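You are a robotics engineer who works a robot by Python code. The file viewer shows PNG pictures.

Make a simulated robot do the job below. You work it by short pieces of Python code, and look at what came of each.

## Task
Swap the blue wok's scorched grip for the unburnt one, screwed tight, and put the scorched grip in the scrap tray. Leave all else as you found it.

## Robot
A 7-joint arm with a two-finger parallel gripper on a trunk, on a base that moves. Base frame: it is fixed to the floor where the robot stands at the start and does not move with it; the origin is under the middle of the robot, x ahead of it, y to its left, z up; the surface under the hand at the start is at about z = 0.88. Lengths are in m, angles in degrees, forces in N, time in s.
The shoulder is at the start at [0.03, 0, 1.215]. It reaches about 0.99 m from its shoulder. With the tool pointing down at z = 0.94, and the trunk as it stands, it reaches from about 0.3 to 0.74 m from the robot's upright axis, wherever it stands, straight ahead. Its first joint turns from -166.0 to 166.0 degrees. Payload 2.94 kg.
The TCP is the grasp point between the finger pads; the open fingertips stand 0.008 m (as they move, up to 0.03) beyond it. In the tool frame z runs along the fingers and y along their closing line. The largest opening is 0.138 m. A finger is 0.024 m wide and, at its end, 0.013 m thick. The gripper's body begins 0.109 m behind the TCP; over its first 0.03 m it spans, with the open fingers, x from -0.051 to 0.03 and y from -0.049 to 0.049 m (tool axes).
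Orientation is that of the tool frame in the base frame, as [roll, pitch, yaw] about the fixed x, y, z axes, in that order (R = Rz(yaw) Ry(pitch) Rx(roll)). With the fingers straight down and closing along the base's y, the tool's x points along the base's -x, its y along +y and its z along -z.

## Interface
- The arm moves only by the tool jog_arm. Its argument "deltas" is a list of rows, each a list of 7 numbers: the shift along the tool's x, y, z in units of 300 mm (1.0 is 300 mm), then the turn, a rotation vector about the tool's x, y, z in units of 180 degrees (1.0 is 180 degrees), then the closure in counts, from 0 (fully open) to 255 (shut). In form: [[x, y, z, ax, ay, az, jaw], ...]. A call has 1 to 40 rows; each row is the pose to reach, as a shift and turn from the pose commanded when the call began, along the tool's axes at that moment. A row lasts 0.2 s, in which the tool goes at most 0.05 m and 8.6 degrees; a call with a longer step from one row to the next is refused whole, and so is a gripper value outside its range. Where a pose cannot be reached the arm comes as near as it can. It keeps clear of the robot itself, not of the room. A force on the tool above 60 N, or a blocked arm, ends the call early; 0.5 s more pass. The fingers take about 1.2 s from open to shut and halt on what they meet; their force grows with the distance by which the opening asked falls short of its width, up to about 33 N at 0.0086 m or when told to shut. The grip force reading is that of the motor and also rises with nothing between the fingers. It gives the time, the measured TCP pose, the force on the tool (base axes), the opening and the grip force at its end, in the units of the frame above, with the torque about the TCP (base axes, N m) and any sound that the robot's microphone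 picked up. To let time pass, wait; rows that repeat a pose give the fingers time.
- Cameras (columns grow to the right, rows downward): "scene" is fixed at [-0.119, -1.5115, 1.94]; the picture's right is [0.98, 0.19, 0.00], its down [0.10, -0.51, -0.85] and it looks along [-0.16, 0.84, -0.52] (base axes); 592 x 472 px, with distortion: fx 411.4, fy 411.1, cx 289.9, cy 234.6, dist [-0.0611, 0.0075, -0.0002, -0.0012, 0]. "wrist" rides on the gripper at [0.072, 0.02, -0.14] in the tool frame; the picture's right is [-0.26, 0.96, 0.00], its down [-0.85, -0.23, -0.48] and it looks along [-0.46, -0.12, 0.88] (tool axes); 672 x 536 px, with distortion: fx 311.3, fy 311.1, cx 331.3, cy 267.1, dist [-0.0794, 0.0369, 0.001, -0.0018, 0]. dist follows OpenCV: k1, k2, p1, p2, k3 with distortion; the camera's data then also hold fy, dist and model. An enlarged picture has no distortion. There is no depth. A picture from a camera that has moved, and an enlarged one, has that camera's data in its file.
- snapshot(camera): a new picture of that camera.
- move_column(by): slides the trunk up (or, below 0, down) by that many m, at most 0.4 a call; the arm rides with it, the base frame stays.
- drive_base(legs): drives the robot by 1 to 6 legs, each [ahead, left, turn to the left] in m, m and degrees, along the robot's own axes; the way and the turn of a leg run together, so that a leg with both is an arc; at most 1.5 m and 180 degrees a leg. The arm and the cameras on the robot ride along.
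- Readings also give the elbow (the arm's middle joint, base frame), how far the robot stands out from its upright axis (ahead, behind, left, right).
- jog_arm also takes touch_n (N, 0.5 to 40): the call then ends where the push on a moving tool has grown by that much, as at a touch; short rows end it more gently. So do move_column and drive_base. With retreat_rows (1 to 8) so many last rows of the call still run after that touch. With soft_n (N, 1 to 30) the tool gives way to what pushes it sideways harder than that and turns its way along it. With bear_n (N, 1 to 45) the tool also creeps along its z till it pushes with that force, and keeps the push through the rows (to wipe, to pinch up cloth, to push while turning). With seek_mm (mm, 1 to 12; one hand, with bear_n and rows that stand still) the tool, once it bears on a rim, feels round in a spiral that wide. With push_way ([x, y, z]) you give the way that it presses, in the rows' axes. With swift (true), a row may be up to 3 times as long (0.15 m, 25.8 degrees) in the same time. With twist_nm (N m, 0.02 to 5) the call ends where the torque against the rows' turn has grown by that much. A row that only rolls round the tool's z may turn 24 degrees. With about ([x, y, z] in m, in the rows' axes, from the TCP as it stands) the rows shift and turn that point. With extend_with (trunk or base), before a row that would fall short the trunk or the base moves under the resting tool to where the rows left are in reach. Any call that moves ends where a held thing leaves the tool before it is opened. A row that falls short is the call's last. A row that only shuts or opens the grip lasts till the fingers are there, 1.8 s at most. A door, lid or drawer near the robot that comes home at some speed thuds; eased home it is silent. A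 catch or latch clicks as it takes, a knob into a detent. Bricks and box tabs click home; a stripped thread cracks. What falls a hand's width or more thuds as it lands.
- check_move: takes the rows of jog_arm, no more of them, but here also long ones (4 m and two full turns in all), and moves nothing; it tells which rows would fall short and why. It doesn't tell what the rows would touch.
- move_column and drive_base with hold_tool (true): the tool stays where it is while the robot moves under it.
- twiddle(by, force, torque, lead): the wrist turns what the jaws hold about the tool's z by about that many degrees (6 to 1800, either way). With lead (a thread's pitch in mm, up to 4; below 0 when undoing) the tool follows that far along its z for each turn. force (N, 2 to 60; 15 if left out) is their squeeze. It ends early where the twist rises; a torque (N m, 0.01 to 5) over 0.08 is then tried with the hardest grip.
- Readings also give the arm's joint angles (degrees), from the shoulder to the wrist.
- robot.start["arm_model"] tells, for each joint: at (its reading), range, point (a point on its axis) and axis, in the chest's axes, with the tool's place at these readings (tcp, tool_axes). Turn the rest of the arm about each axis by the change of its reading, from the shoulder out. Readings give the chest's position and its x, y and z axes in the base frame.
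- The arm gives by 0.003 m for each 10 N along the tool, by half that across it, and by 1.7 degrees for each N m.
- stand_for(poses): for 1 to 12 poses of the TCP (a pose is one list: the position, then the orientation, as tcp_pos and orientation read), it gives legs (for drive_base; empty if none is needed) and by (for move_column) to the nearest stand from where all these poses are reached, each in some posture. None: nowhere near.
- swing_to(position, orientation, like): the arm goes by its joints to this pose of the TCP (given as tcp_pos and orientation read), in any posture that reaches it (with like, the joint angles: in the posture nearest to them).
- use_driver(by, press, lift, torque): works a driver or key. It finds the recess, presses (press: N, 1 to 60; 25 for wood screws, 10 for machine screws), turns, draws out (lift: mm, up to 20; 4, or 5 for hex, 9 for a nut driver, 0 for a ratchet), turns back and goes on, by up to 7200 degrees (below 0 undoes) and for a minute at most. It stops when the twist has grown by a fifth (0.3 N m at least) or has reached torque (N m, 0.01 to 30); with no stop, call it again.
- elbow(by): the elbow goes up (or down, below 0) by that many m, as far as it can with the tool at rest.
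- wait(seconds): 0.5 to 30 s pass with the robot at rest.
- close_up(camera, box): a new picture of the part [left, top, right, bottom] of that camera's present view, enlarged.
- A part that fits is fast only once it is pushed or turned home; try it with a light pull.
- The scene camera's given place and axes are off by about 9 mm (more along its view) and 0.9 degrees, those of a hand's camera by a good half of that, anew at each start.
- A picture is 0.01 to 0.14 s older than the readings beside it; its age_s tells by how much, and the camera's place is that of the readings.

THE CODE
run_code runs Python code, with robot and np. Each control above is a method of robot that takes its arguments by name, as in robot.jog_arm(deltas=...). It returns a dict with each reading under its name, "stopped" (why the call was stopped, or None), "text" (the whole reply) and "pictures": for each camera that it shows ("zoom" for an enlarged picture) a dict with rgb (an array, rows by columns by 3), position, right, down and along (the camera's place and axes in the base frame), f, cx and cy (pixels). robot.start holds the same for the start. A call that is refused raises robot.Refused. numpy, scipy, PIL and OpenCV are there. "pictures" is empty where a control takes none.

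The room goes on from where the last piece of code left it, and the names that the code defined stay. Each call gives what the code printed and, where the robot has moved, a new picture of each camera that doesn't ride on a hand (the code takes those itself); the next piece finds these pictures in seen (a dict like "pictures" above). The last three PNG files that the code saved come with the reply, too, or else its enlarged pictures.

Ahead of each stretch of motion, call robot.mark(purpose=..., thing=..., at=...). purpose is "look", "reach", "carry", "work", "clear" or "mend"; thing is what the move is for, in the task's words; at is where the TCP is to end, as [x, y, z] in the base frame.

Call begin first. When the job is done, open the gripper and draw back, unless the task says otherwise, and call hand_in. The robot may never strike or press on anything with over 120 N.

Request:
begin()

```text
The code runs in /workdir/runs/start0.
t: 0.0
tcp_pos: [0.4479, 0.1463, 1.1442]
orientation: [-180.0, 0.0, 180.0]
contact_force: [-0.8, 0.4, 0.9]
moment: [-0.01, -0.01, 0.01]
grip_width: 0.1381
grasp_force: 0.0
joint angles: [-53.8, 17.6, -41.2, 105.1, 13.0, 62.1, 7.7]
elbow: [0.1272, 0.095, 1.547]
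trunk travel left (down, up): [-0.435, 0.019]
robot x, y, heading: [-0.0013, 0.002, 0.1]
stands out: [0.499, 0.283, 0.289, 0.283]
chest position: [-0.0006, -0.0005, 1.2142]
chest axes: [[1.0, 0.0, 0.0], [0.0, 1.0, 0.0], [0.0, 0.0, 1.0]]
at 0 s; pictures: scene
```

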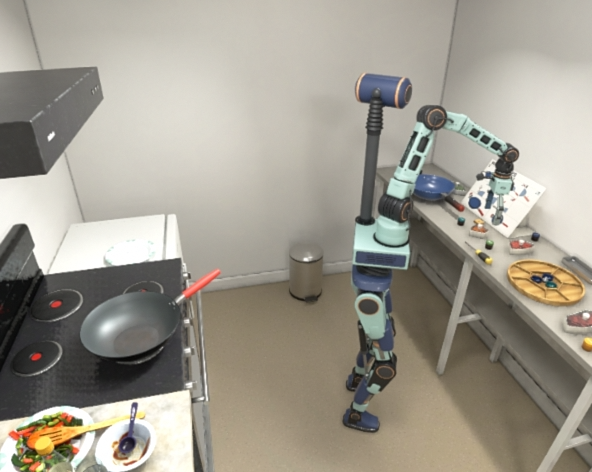

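```python
import cv2, json
from PIL import Image
print(robot.start.keys())
print(robot.start['arm_model'])
def save(p,name):
    Image.fromarray(p['rgb']).save(name)
r=robot.snapshot(camera='wrist'); 
print(r['text'])
W0=r['pictures']['wrist']; print({k:v for k,v in W0.items() if k!='rgb'})
save(W0,'w0.png')
r=robot.close_up(camera='scene',box=[400,140,550,260]); Z1=r['pictures']['zoom']; save(Z1,'z1.png');print({k:v for k,v in Z1.items() if k!='rgb'}, Z1['rgb'].shape)
r=robot.close_up(camera='scene',box=[450,220,592,360]); Z2=r['pictures']['zoom']; save(Z2,'z2.png')
```

```text
dict_keys(['stopped', 'text', 't', 'tcp_pos', 'orientation', 'contact_force', 'moment', 'grip_width', 'grasp_force', 'joint angles', 'elbow', 'trunk travel left (down, up)', 'robot x, y, heading', 'stands out', 'chest position', 'chest axes', 'pictures', 'arm_model'])
{'at': [-53.77, 17.56, -41.21, 105.15, 13.0, 62.08, 7.74], 'range': [[-164.0, 164.0], [-84.0, 118.0], [-147.0, 147.0], [2.0, 147.0], [-164.0, 164.0], [-115.0, 115.0], [-172.0, 172.0]], 'point': [[0.03, 0.0, -0.14], [0.03, 0.0, 0.0], [0.0493, 0.0263, 0.103], [0.1269, 0.0941, 0.3355], [0.2394, 0.1171, 0.3125], [0.4478, 0.1454, 0.201], [0.4478, 0.1454, 0.131]], 'axis': [[0.0, 0.0, -1.0], [-0.8066, 0.5911, 0.0], [0.1783, 0.2433, 0.9534], [-0.2356, 0.9513, -0.1987], [0.8756, 0.119, -0.4682], [-0.1346, 0.9909, 0.0], [0.0, 0.0, -1.0]], 'slides': [False, False, False, False, False, False, False], 'tcp': [0.4477, 0.1454, -0.071], 'tool_axes': [[-1.0, 0.0001, 0.0], [0.0001, 1.0, 0.0], [0.0, 0.0, -1.0]]}
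taken
{'position': array([0.3751, 0.166 , 1.2841]), 'right': array([0.2608, 0.9654, 0.    ]), 'down': array([ 0.8486, -0.2292,  0.4768]), 'along': array([ 0.4603, -0.1243, -0.879 ]), 'f': 311.3, 'cx': 331.3, 'cy': 267.1, 'fy': 311.1, 'dist': array([-0.0794,  0.0369,  0.001 , -0.0018,  0.    ]), 'model': 'radial', 'age_s': 0.049}
{'position': array([-0.119 , -1.5115,  1.94  ]), 'right': array([0.9827, 0.1854, 0.    ]), 'down': array([ 0.0964, -0.5112, -0.854 ]), 'along': array([-0.1583,  0.8392, -0.5202]), 'f': 1546.8, 'cx': -416.3, 'cy': 372.0, 'age_s': 0.03} (476, 592, 3)
at 0 s; pictures: w0.png, z1.png, z2.png
```

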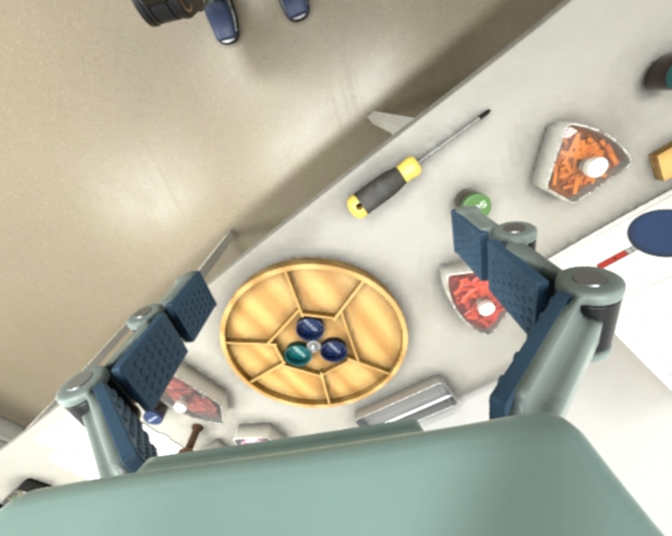

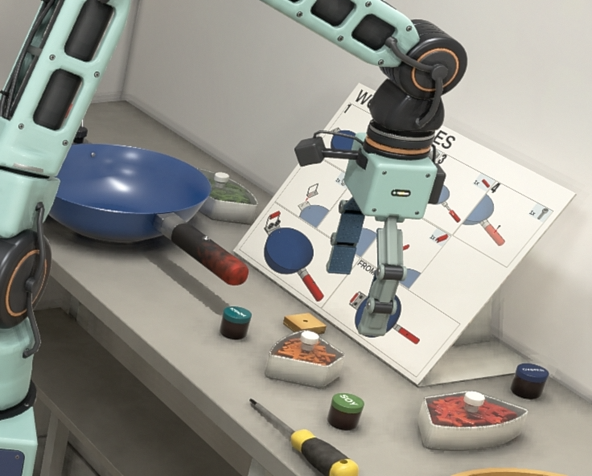

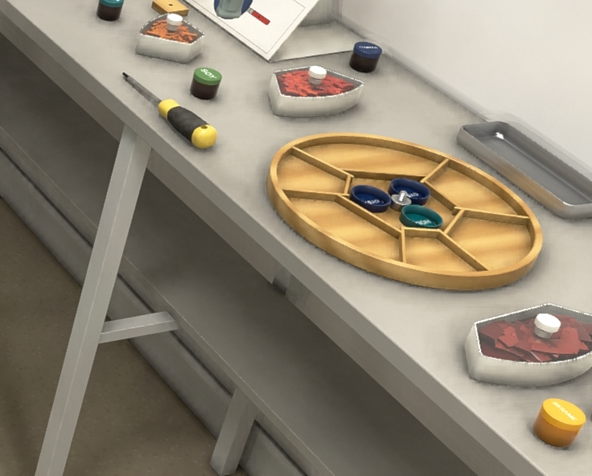

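```python
def cu(cam,box,name):
    r=robot.close_up(camera=cam,box=box); p=r['pictures']['zoom']; save(p,name); return p
Z3=cu('scene',[455,155,555,245],'z3.png')
Z4=cu('scene',[405,160,485,225],'z4.png')
Z5=cu('scene',[70,255,230,385],'z5.png')
```

```text
at 0 s; pictures: z3.png, z4.png, z5.png
```

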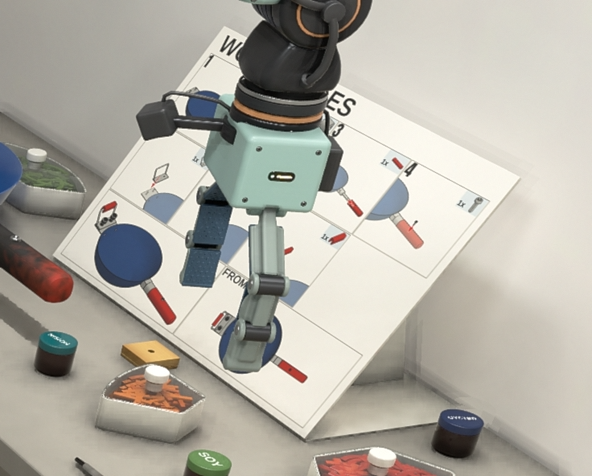

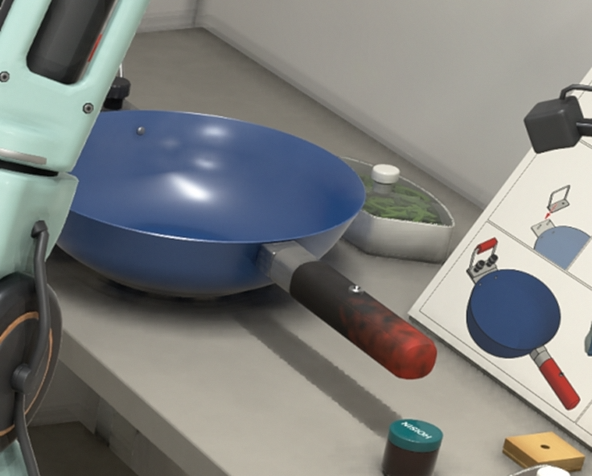

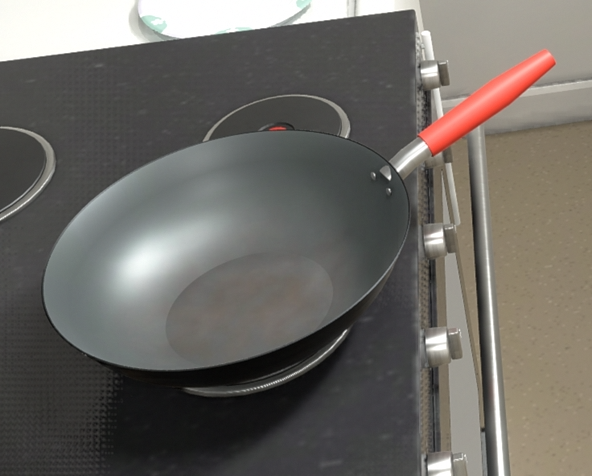

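```python
a=cu('wrist',[0,336,250,536],'a.png')
b=cu('wrist',[280,336,530,536],'b.png')
c=cu('wrist',[422,20,672,300],'c.png')
```

```text
at 0 s; pictures: a.png, b.png, c.png
```

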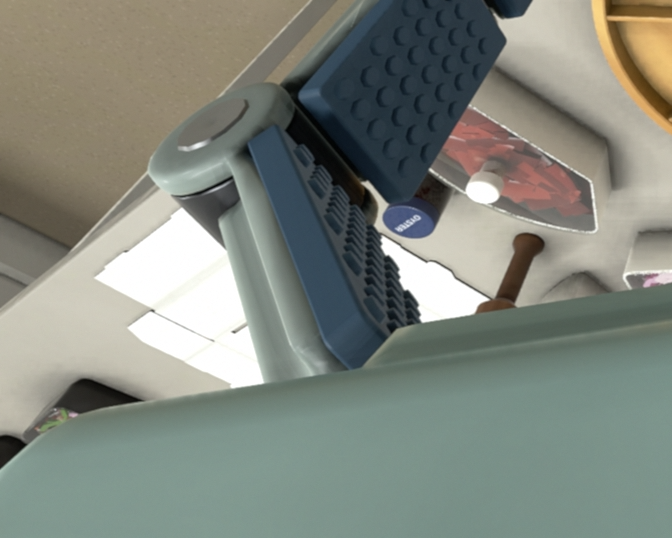

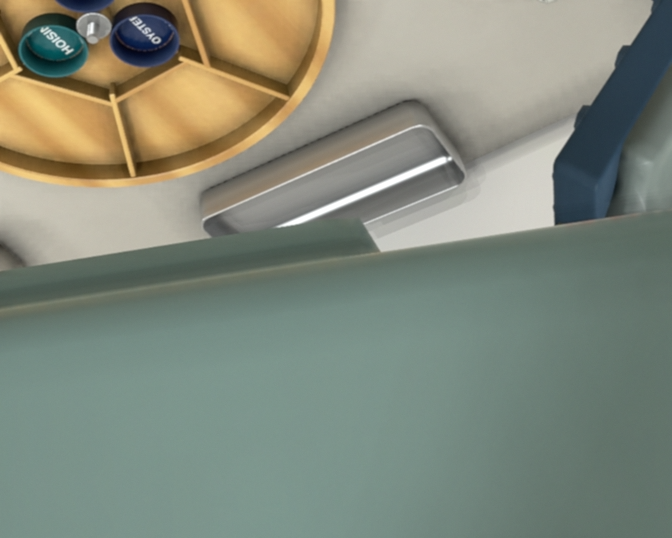

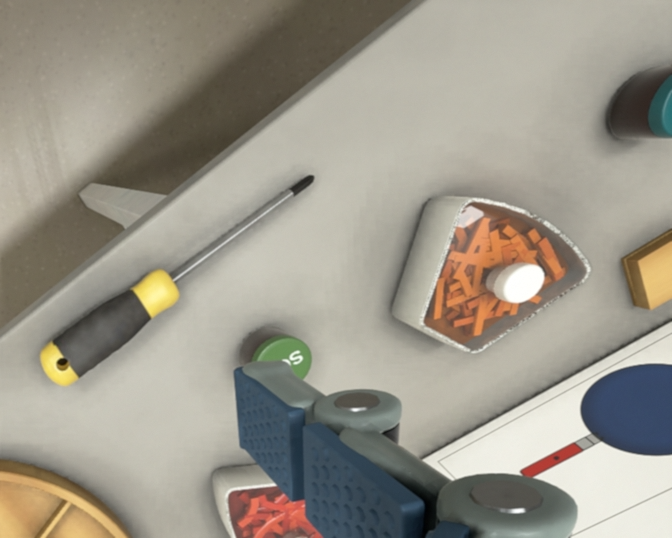

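```python
a=cu('scene',[512,230,592,310],'a.png')
b=cu('scene',[400,200,592,472],'b.png')
c=cu('scene',[360,140,460,230],'c.png')
```

```text
at 0 s; pictures: a.png, b.png, c.png
```

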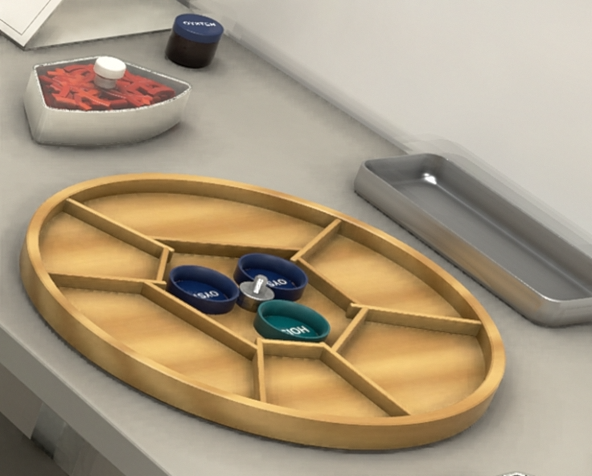

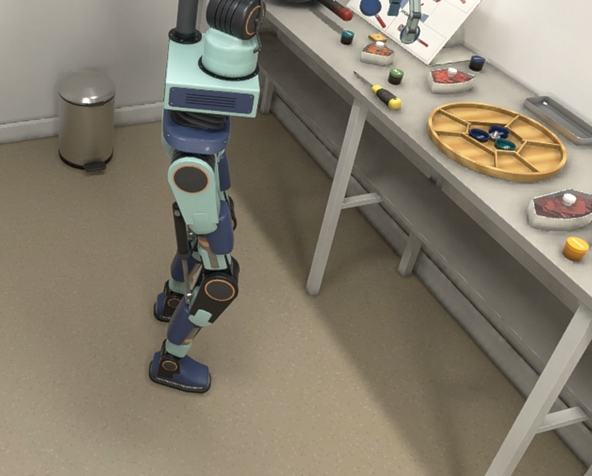

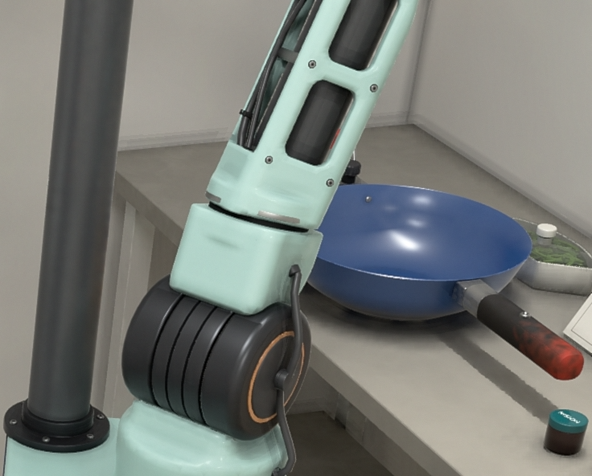

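```python
from scipy.spatial.transform import Rotation as Rot
np.set_printoptions(precision=4,suppress=True)
def ray(p,u,v):
    if 'dist' in p and p['dist'] is not None:
        K=np.array([[p['f'],0,p['cx']],[0,p.get('fy',p['f']),p['cy']],[0,0,1]])
        x,y=cv2.undistortPointsIter(np.array([[[u,v]]],float),K,np.array(p['dist'],float),None,None,(3,50,1e-9))[0,0]
    else:
        x=(u-p['cx'])/p['f']; y=(v-p['cy'])/p['f']
    d=np.array(p['right'])*x+np.array(p['down'])*y+np.array(p['along'])
    return np.array(p['position'],float), d/np.linalg.norm(d)
def onz(p,u,v,z=0.88):
    o,d=ray(p,u,v); return o+d*(z-o[2])/d[2]
def proj(p,X):
    X=np.array(X,float)-p['position']; c=np.array([X@p['right'],X@p['down'],X@p['along']])
    x,y=c[0]/c[2],c[1]/c[2]
    if 'dist' in p and p['dist'] is not None:
        k1,k2,p1,p2,k3=p['dist']; r2=x*x+y*y; f=1+k1*r2+k2*r2*r2+k3*r2**3
        x,y=x*f+2*p1*x*y+p2*(r2+2*x*x), y*f+p1*(r2+2*y*y)+2*p2*x*y
    return np.array([p['f']*x+p['cx'],p.get('fy',p['f'])*y+p['cy']])
def tri(obs):
    A=np.zeros((3,3));b=np.zeros(3);R=[]
    for p,u,v in obs:
        o,d=ray(p,u,v);M=np.eye(3)-np.outer(d,d);A+=M;b+=M@o;R.append((o,M))
    X=np.linalg.solve(A,b); return X,[np.linalg.norm(M@(X-o)) for o,M in R]
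S0=robot.start['pictures']['scene']
print('drv tip',tri([(W0,489,112),(Z1,250,400)]))
print('soy',tri([(W0,478,204),(Z1,347,402)]))
print('carrot knob',tri([(W0,596,166),(Z1,310,337)]))
print('pepper knob',tri([(W0,486,308),(Z1,474,398)]))
print('susan centre',tri([(W0,314,347),(Z2,402,196)]))
print('table edge', onz(W0,570,0),onz(W0,240,255),onz(W0,0,447))
print('table edge S', onz(Z1,50,250),onz(Z1,250,470),onz(Z2,592,470), onz(S0,378,168), onz(Z1,125,100))
print('wok grip end', [onz(Z4,420,357,z) for z in (0.96,0.98,1.0)])
print('wok screw', [onz(Z4,355,289,z) for z in (0.96,0.98,1.0)])
print('wok centre', [onz(Z4,205,176,z) for z in (0.96,0.98,1.0)])
print('board', onz(Z3,55,258), onz(Z3,305,440))
print('block', onz(Z3,150,352,0.89))
print('hoisin', onz(Z3,55,343,0.915))
print('tray', onz(Z2,460,130,0.9),onz(Z2,500,122,0.9),onz(Z2,570,210,0.9))
print('drv', onz(W0,489,112,0.885),onz(W0,352,210,0.895))
```

```text
drv tip (array([0.4355, 0.3682, 0.8328]), [np.float64(0.003255139829848469), np.float64(0.003255139829848239)])
soy (array([0.544 , 0.3318, 0.8669]), [np.float64(0.005529674630052115), np.float64(0.005529674630051888)])
carrot knob (array([0.5285, 0.4882, 0.8727]), [np.float64(0.005667855009287645), np.float64(0.005667855009287571)])
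pepper knob (array([0.6878, 0.318 , 0.905 ]), [np.float64(0.011992768236979033), np.float64(0.011992768236978674)])
susan centre (array([0.7139, 0.0428, 0.8874]), [np.float64(0.007534549890223332), np.float64(0.007534549890223499)])
table edge [0.3466 0.4309 0.88  ] [ 0.5327 -0.014   0.88  ] [ 0.8359 -0.7268  0.88  ]
table edge S [0.1861 0.6781 0.88  ] [0.3814 0.125  0.88  ] [ 0.7403 -0.4036  0.88  ] [-0.0145  1.1645  0.88  ] [0.3641 1.3359 0.88  ]
wok grip end [array([0.4119, 0.4874, 0.96  ]), array([0.401 , 0.4466, 0.98  ]), array([0.3902, 0.4058, 1.    ])]
wok screw [array([0.3828, 0.5928, 0.96  ]), array([0.3725, 0.5498, 0.98  ]), array([0.3623, 0.5069, 1.    ])]
wok centre [array([0.295 , 0.7839, 0.96  ]), array([0.2866, 0.737 , 0.98  ]), array([0.2781, 0.6902, 1.    ])]
board [0.4596 0.7207 0.88  ] [0.6292 0.3652 0.88  ]
block [0.5133 0.4982 0.89  ]
hoisin [0.4093 0.4521 0.915 ]
tray [0.8228 0.1892 0.9   ] [0.884  0.2202 0.9   ] [0.8899 0.0246 0.9   ]
drv [0.4313 0.344  0.885 ] [0.5044 0.1589 0.895 ]
at 0 s; pictures: none, as the robot has not moved
```

```python
from scipy.spatial.transform import Slerp
ST={'last':robot.start,'jaw':0}
def Rof(r): return Rot.from_euler('xyz',r['orientation'],degrees=True)
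def cur():
    r=ST['last']; return np.array(r['tcp_pos'],float),Rof(r)
def eul(R): return R.as_euler('xyz',degrees=True)
def Rdown(h): return Rot.from_euler('xyz',[180,0,180+h],degrees=True)
def brief(r):
    for k in ['stopped','t','tcp_pos','orientation','contact_force','moment','grip_width','grasp_force','joint angles','elbow','trunk travel left (down, up)','robot x, y, heading']:
        if k in r: print(' ',k,r[k])
def rows_from(poses,p0,R0):
    out=[]
    for p,R,j in poses:
        out.append([*(R0.inv().apply(np.array(p)-p0)/0.3),*((R0.inv()*R).as_rotvec()/np.pi),float(np.clip(round(j),0,255))])
    return [[float(x) for x in r] for r in out]
def path(wps,p0=None,R0=None,j0=None,v=0.04,w=7.5,ease=True,blend=0.0):
    # wps: list of (p,R,jaw); a flowing path through them
    if p0 is None: p0,R0=cur()
    if j0 is None: j0=ST['jaw']
    P=[np.array(p0,float)];Rs=[R0];J=[j0]
    for p,R,j in wps:
        P.append(P[-1] if p is None else np.array(p,float));Rs.append(Rs[-1] if R is None else R);J.append(J[-1] if j is None else j)
    L=[max(np.linalg.norm(P[i+1]-P[i])/v,np.degrees((Rs[i].inv()*Rs[i+1]).magnitude())/w,1e-3) for i in range(len(P)-1)]
    S=np.r_[0,np.cumsum(L)]; T=S[-1]
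    if ease and T>1.5:
        n=int(np.ceil(T+1.3)); wt=np.ones(n); wt[0]=0.6; wt[-1]=0.35; 
        if n>3: wt[-2]=0.75
    else:
        n=max(1,int(np.ceil(T))); wt=np.ones(n)
    s=np.cumsum(wt)/wt.sum()*T; s[-1]=T
    sl=Slerp(S,Rot.concatenate(Rs)); P=np.array(P)
    def pos(x): return np.array([np.interp(x,S,P[:,k]) for k in range(3)])
    out=[]
    for x in s:
        b=min(blend,x,T-x)
        p=np.mean([pos(x+e) for e in np.linspace(-b,b,9)],axis=0)
        out.append((p,sl(min(x,T)),np.interp(x,S,J)))
    return out
def run(poses,p0=None,R0=None,show=True,**kw):
    if p0 is None: p0,R0=cur()
    rows=rows_from(poses,p0,R0)
    r=robot.jog_arm(deltas=rows,**kw); ST['last']=r; ST['jaw']=rows[-1][6]
    if show: print(r['text'])
    return r
def chk(poses):
    p0,R0=cur(); r=robot.check_move(deltas=rows_from(poses,p0,R0)); print(r['text']); return r
def snap(name=None):
    p=robot.snapshot(camera='wrist')['pictures']['wrist']
    if name: save(p,name)
    return p
tgt=[0.33,0.50,1.20]
ps=path([(tgt,Rdown(45),150)])
chk(ps)
robot.mark(purpose='look',thing="blue wok's scorched grip and the unburnt grip",at=tgt)
r=run(ps)
W1=snap('w1.png')
```

```text
every row is in reach
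t: 3.0
tcp_pos: [0.331, 0.5019, 1.2008]
orientation: [-180.0, 0.0, -135.0]
contact_force: [0.1, -1.0, -0.4]
moment: [0.03, 0.0, 0.03]
grip_width: 0.0568
grasp_force: 0.0
joint angles: [-71.4, 36.0, -22.0, 64.0, 12.9, 82.3, 6.6]
elbow: [0.1172, 0.2214, 1.4901]
joints allow a turn about the tool's z of: [180.0, -190.0]
trunk travel left (down, up): [-0.435, 0.019]
robot x, y, heading: [-0.0013, 0.002, 0.1]
stands out: [0.385, 0.283, 0.555, 0.283]
chest position: [-0.0006, -0.0005, 1.2138]
chest axes: [[1.0, 0.0, 0.0], [0.0, 1.0, 0.0], [0.0, 0.0, 1.0]]
at 3 s; pictures: scene, w1.png
```

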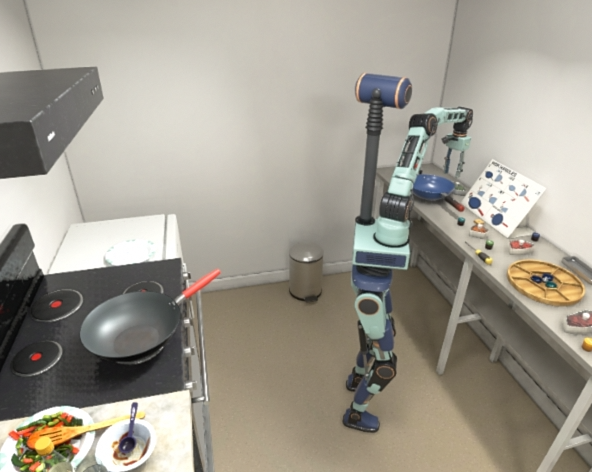

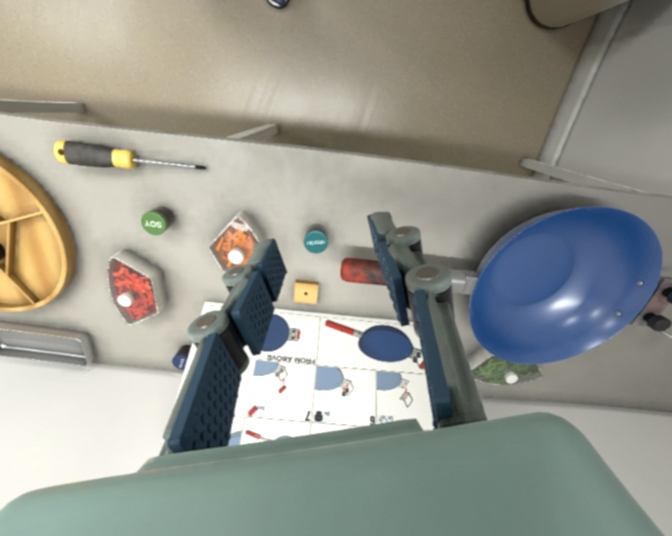

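```python
a=cu('scene',[458,155,552,240],'a.png')
b=cu('wrist',[500,200,672,400],'b.png')
c=cu('wrist',[280,215,400,320],'c.png')
```

```text
at 3 s; pictures: a.png, b.png, c.png
```

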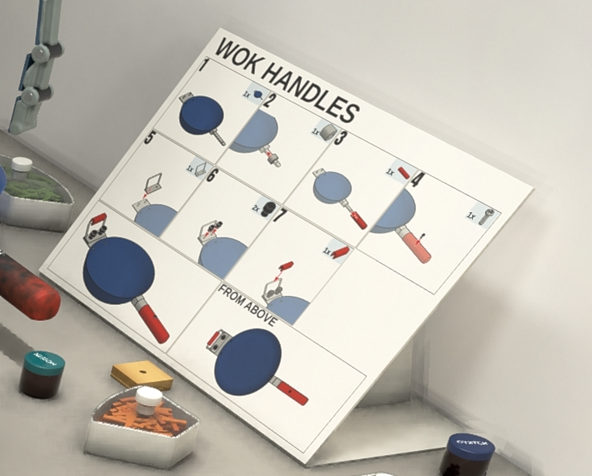

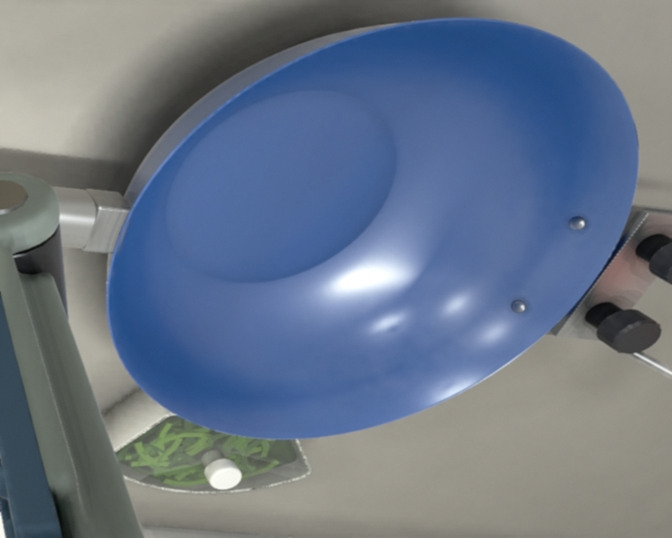

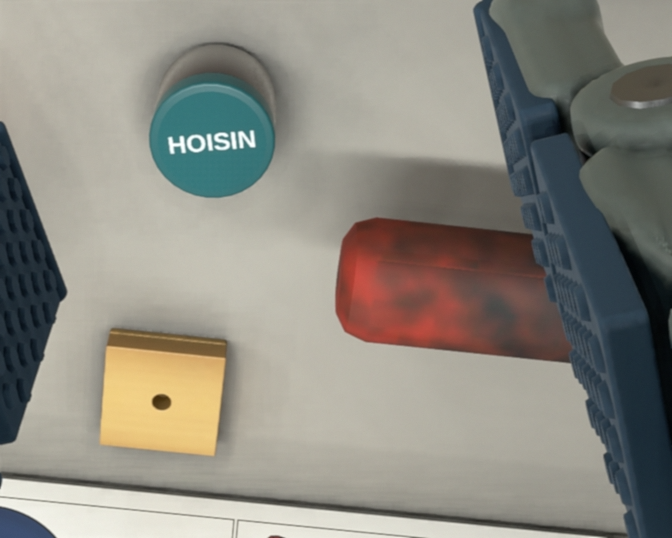

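```python
def cub(cam,box,name,s=2):
    r=robot.close_up(camera=cam,box=box); p=r['pictures']['zoom']; Image.fromarray(p['rgb']).resize((int(p['rgb'].shape[1]*s),int(p['rgb'].shape[0]*s)),Image.LANCZOS).save(name); return p
a=cub('scene',[480,162,545,212],'a.png')
b=cub('wrist',[220,300,440,450],'b.png',1.5)
D1=cub('wrist',[45,110,215,210],'c.png',1.5)
print('drv tip',tri([(W0,489.5,111.5),(W1,206,168)]))
print('soy',tri([(W0,478,204),(W1,154,223)]))
print('carrot knob',tri([(W0,596,166),(W1,235,257)]))
print('pepper knob',tri([(W0,486,308),(W1,124,300)]))
```

```text
drv tip (array([0.4305, 0.3471, 0.8782]), [np.float64(0.00144600711614861), np.float64(0.0014460071161488002)])
soy (array([0.531 , 0.3138, 0.9122]), [np.float64(7.481742585100582e-06), np.float64(7.481742585243604e-06)])
carrot knob (array([0.5115, 0.4416, 0.9322]), [np.float64(0.00011974745073999337), np.float64(0.00011974745073984198)])
pepper knob (array([0.679 , 0.3106, 0.9309]), [np.float64(0.0016270862765550835), np.float64(0.0016270862765549916)])
at 3 s; pictures: a.png, b.png, c.png
```

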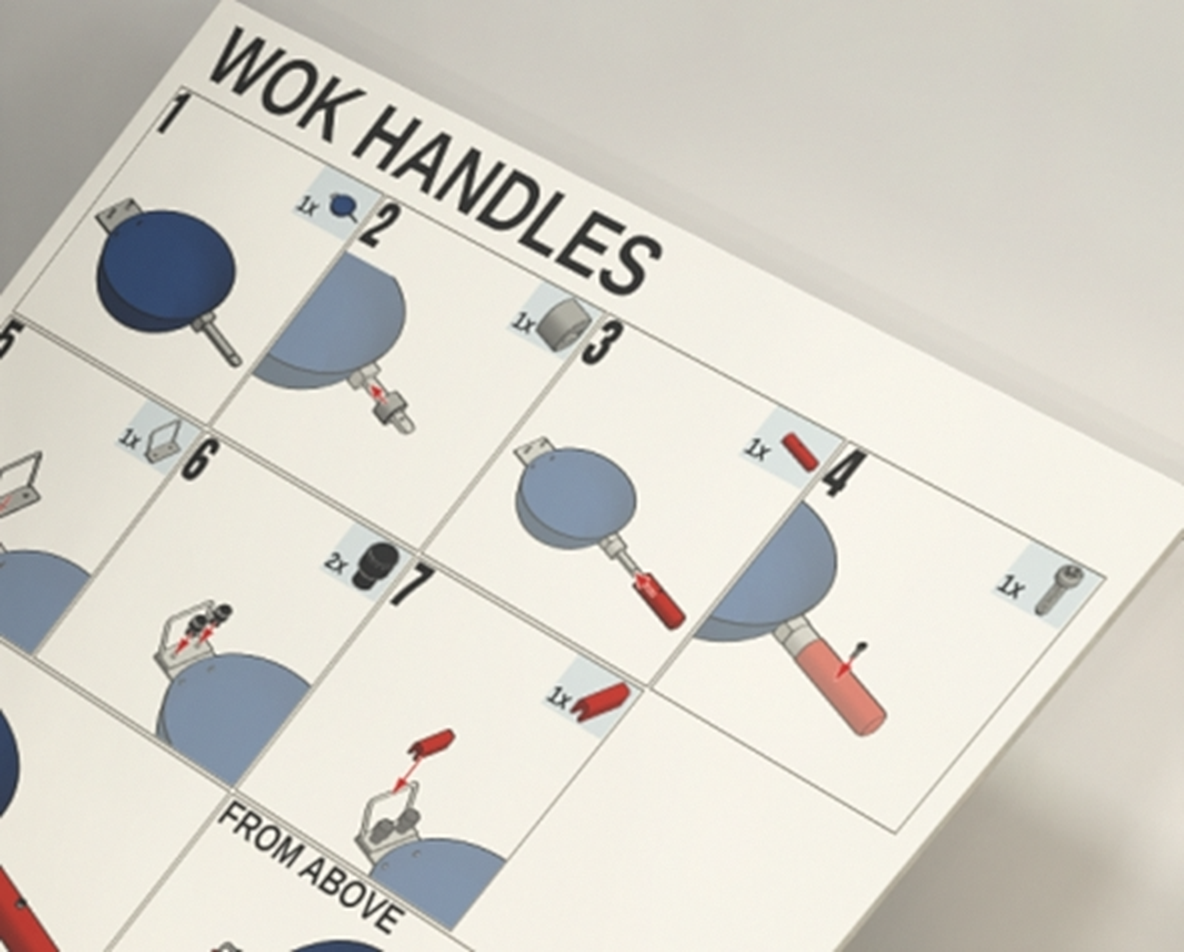

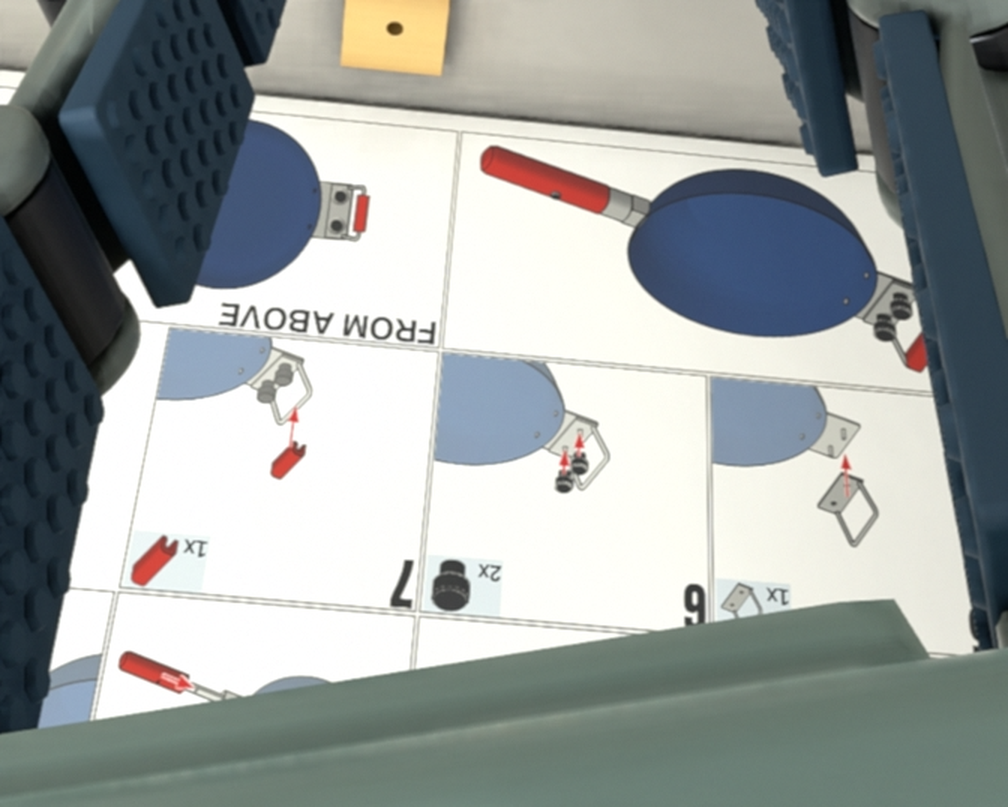

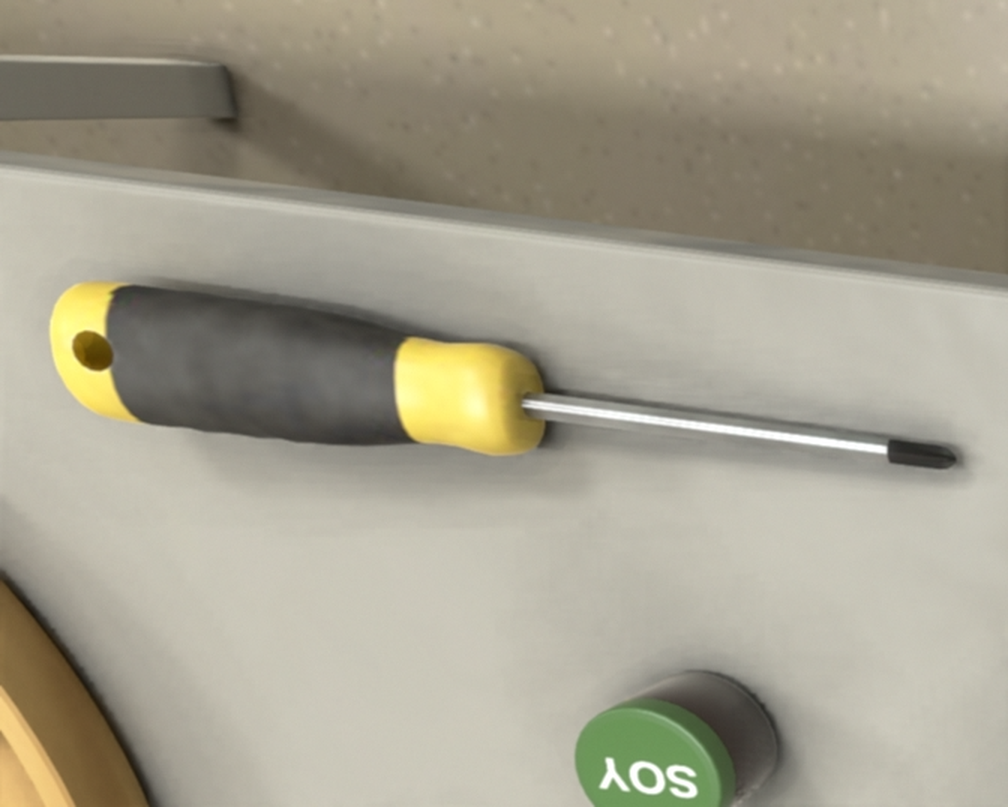

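```python
a=cub('scene',[370,150,480,230],'a.png',1.7)
b=cub('scene',[500,180,592,270],'b.png',1.7)
c=cub('scene',[0,200,260,472],'c.png',1.7)
```

```text
at 3 s; pictures: a.png, b.png, c.png
```

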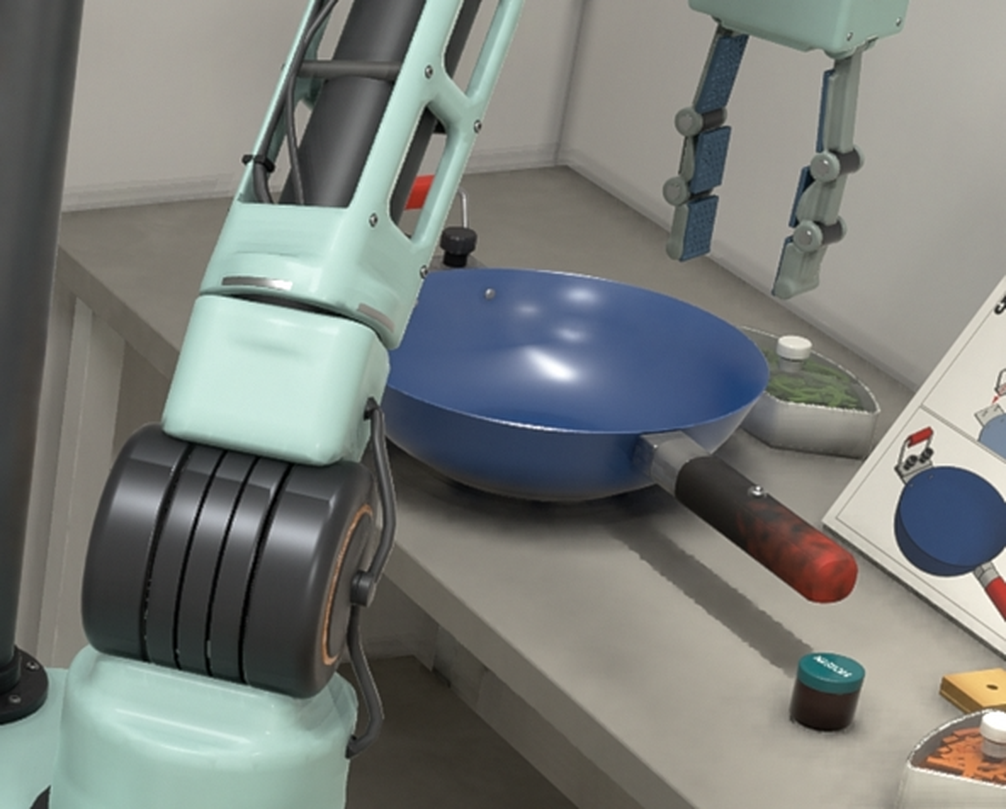

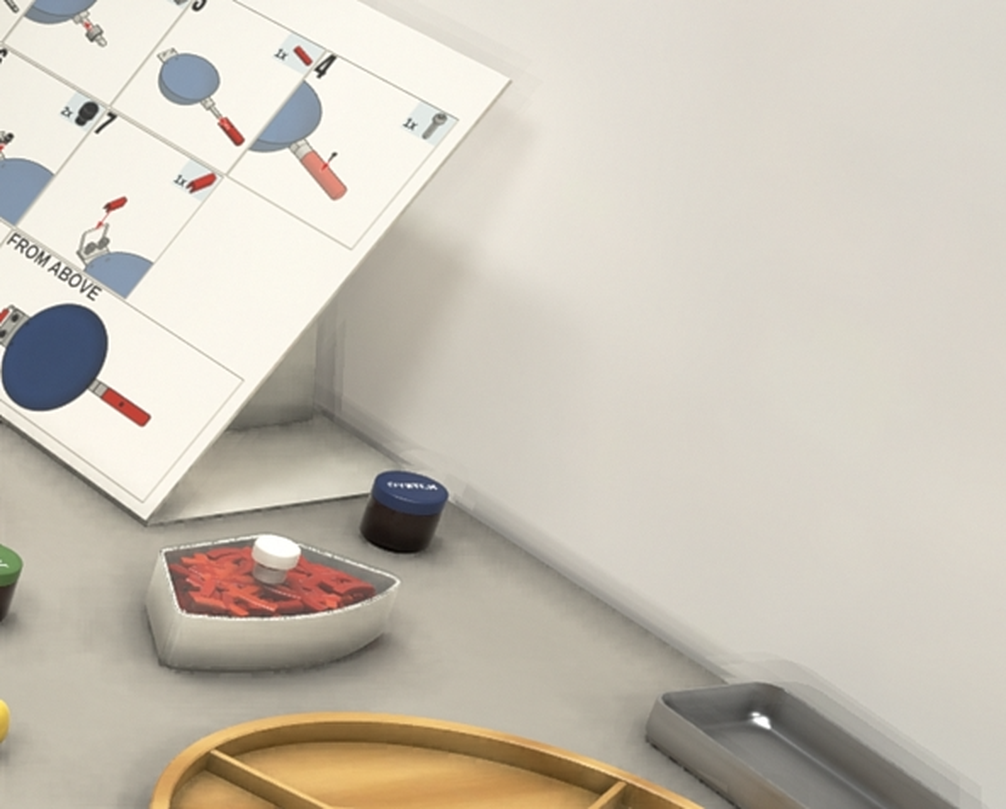

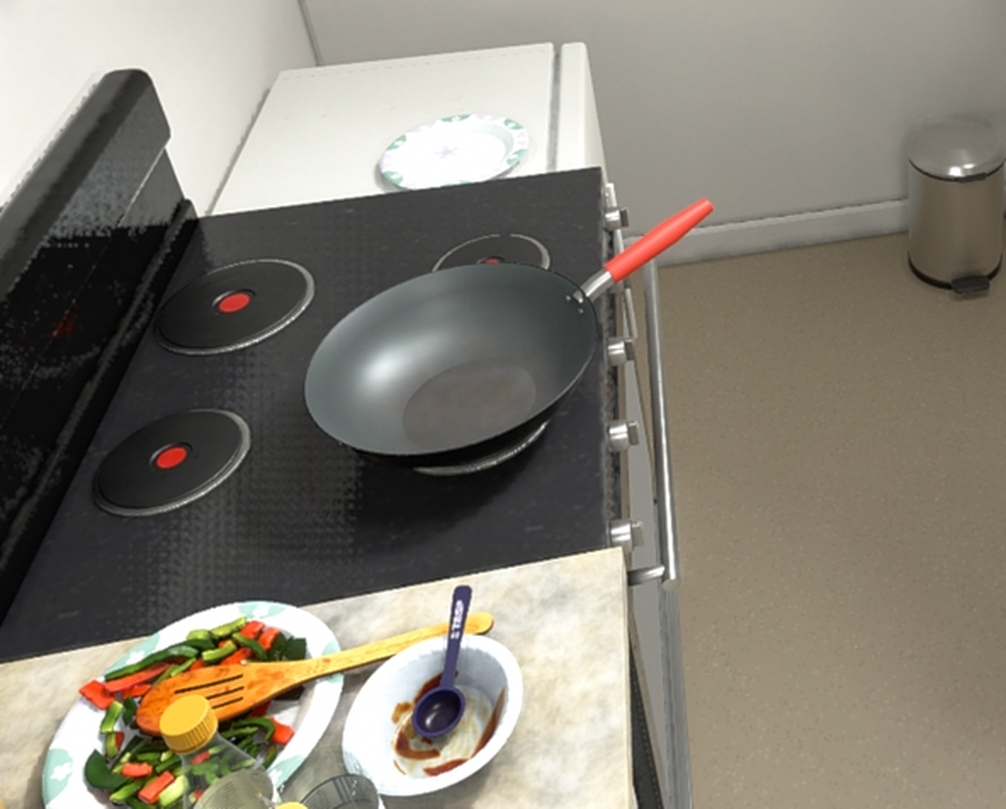

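```python
a=cub('wrist',[0,270,240,460],'a.png',1.5)
b=cub('wrist',[450,150,672,450],'b.png',1.5)
c=cub('scene',[520,290,592,370],'c.png',1.5)
```

```text
at 3 s; pictures: a.png, b.png, c.png
```

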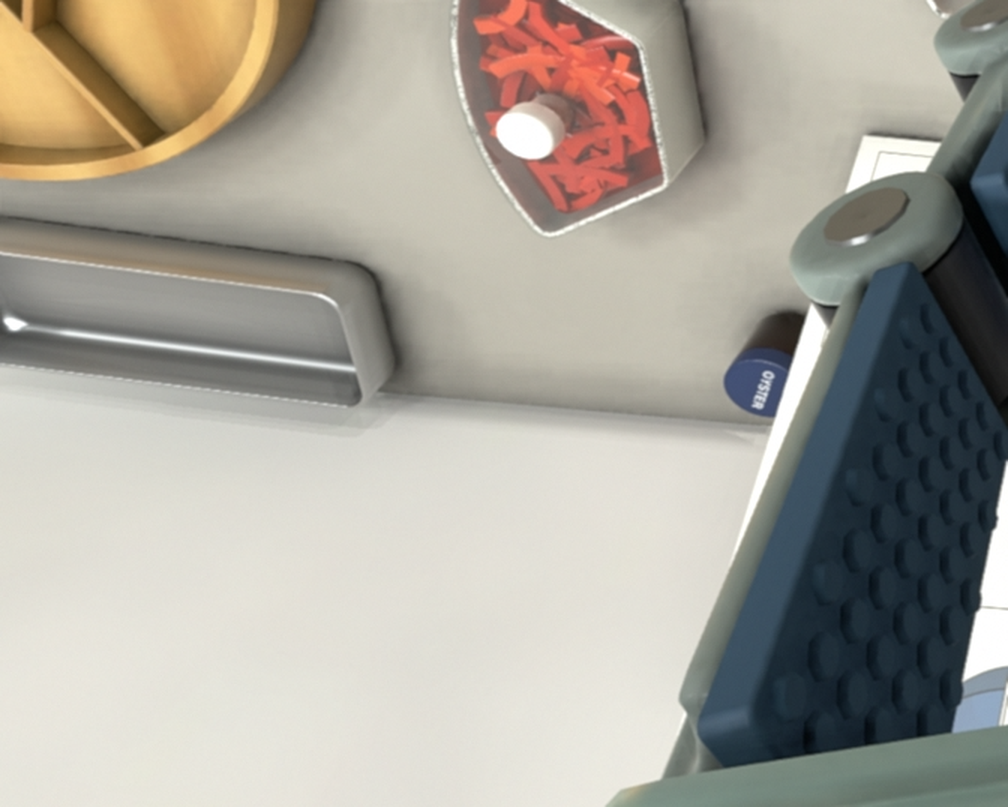

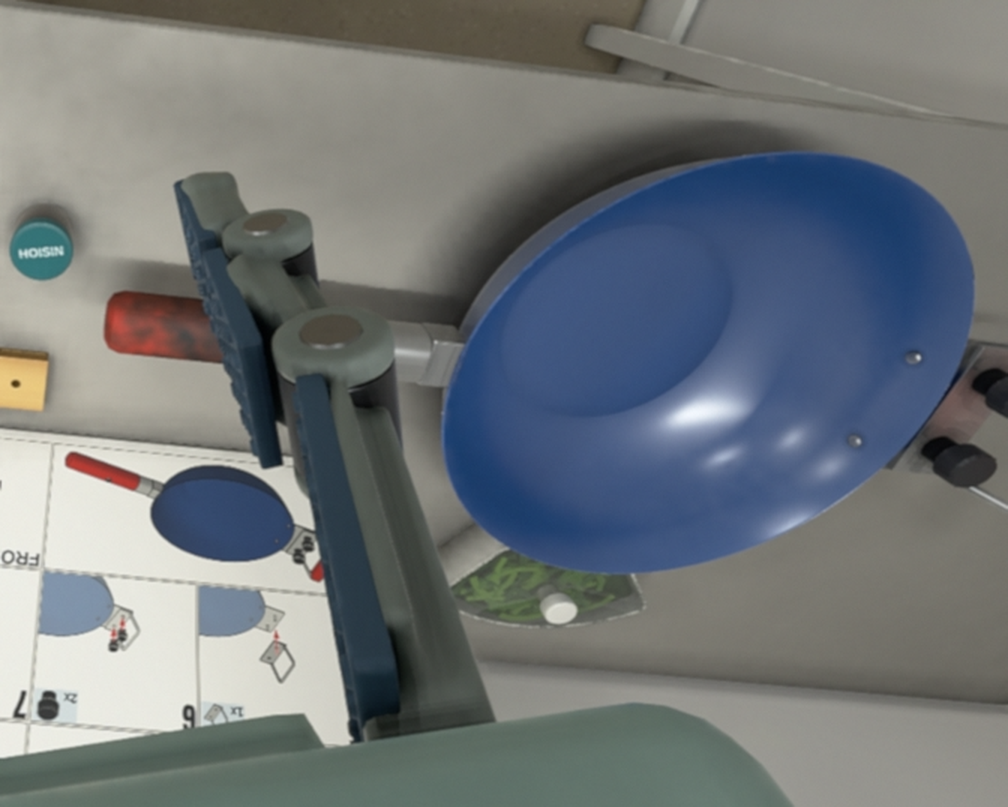

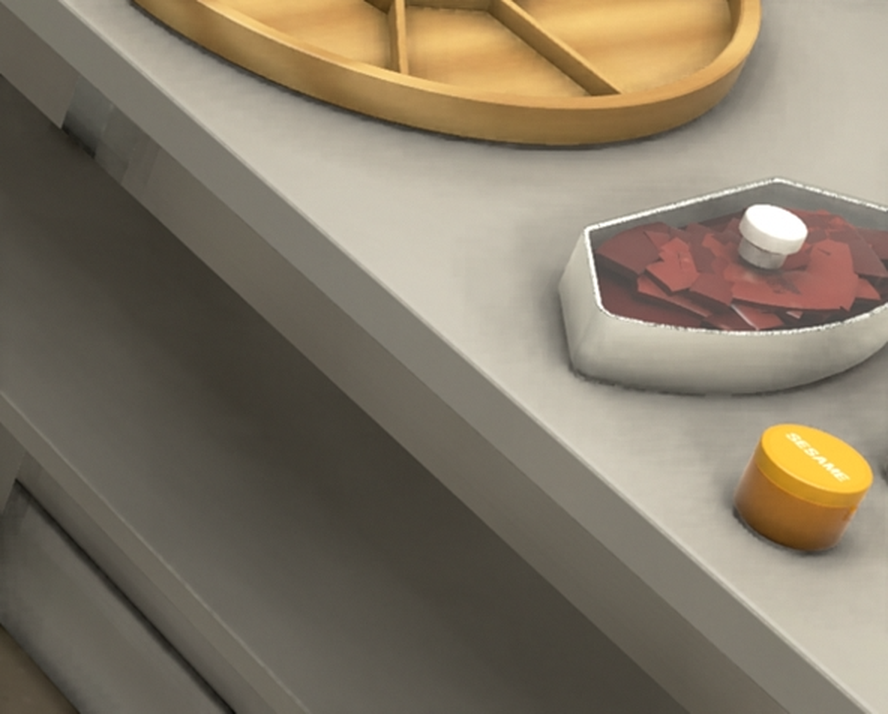

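```python
e1=onz(W1,0,113,0.876);e2=onz(W1,600,188,0.876);print(e1,e2, np.degrees(np.arctan2(*(e2-e1)[1::-1])))
TH=23.0
def nt(n,t,z):
    a=np.radians(TH); return np.array([n*np.cos(a)-t*np.sin(a),n*np.sin(a)+t*np.cos(a),z])
def tont(p):
    a=np.radians(TH); return np.array([p[0]*np.cos(a)+p[1]*np.sin(a),-p[0]*np.sin(a)+p[1]*np.cos(a),p[2]])
def Rtilt(h,tilt): # tilt>0: the fingers point outward along heading h (camera under/behind); tilt<0 the other way
    return Rdown(h)*Rot.from_euler('y',-tilt,degrees=True)
print(Rtilt(0,25).apply([0,0,1]))
tgt=nt(0.56,-0.13,1.17)
ps=path([(tgt,Rtilt(-38,25),150)],v=0.045,w=8)
chk(ps)
robot.mark(purpose='look',thing="the unburnt grip",at=tgt.tolist())
r=run(ps)
W2=snap('w2.png')
```

```text
[0.4984 0.0745 0.876 ] [0.1523 0.8817 0.876 ] 113.2055089338877
[ 0.4226  0.     -0.9063]
every row is in reach
t: 6.2
tcp_pos: [0.5644, 0.0978, 1.1679]
orientation: [179.9, 24.8, 142.0]
contact_force: [0.2, -0.6, 0.0]
moment: [-0.02, 0.04, -0.01]
grip_width: 0.0568
grasp_force: 0.1
joint angles: [-61.2, 27.1, -53.4, 98.4, 2.9, 48.6, 50.4]
elbow: [0.1412, 0.1451, 1.5286]
joints allow a turn about the tool's z of: [160.0, -250.0]
trunk travel left (down, up): [-0.435, 0.019]
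robot x, y, heading: [-0.0013, 0.002, 0.1]
stands out: [0.608, 0.283, 0.289, 0.283]
chest position: [-0.0006, -0.0004, 1.2145]
chest axes: [[1.0, 0.0, 0.0], [0.0, 1.0, -0.0001], [0.0, 0.0001, 1.0]]
at 6 s; pictures: scene, w2.png
```

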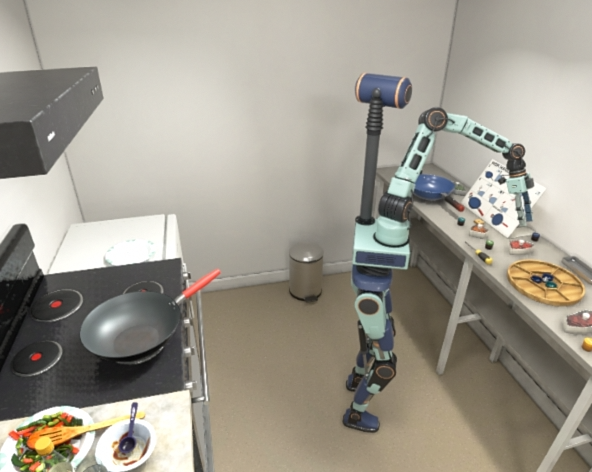

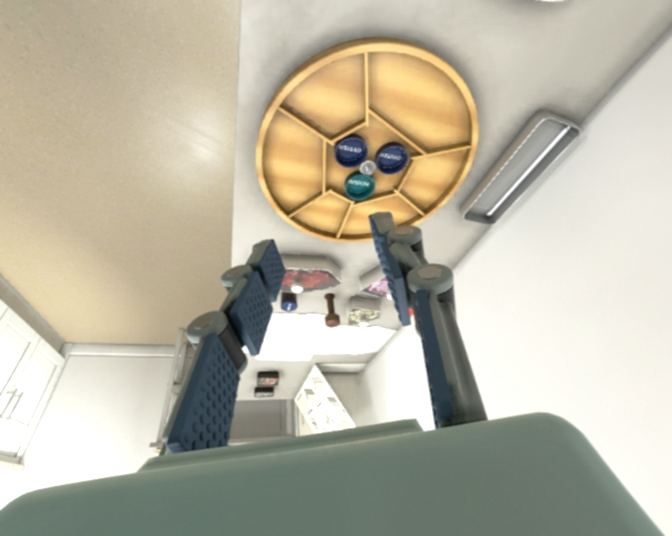

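```python
a=cub('wrist',[340,260,460,360],'a.png',1.5)
b=cub('wrist',[220,250,440,440],'b.png',1.5)
T2=cub('wrist',[450,95,600,235],'c.png',1.2)
print(tont(onz(W2,411,312,0.89)),tont(onz(W2,411,312,0.95)))
```

```text
[ 0.9455 -0.6353  0.89  ] [ 0.8767 -0.5356  0.95  ]
at 6 s; pictures: a.png, b.png, c.png
```

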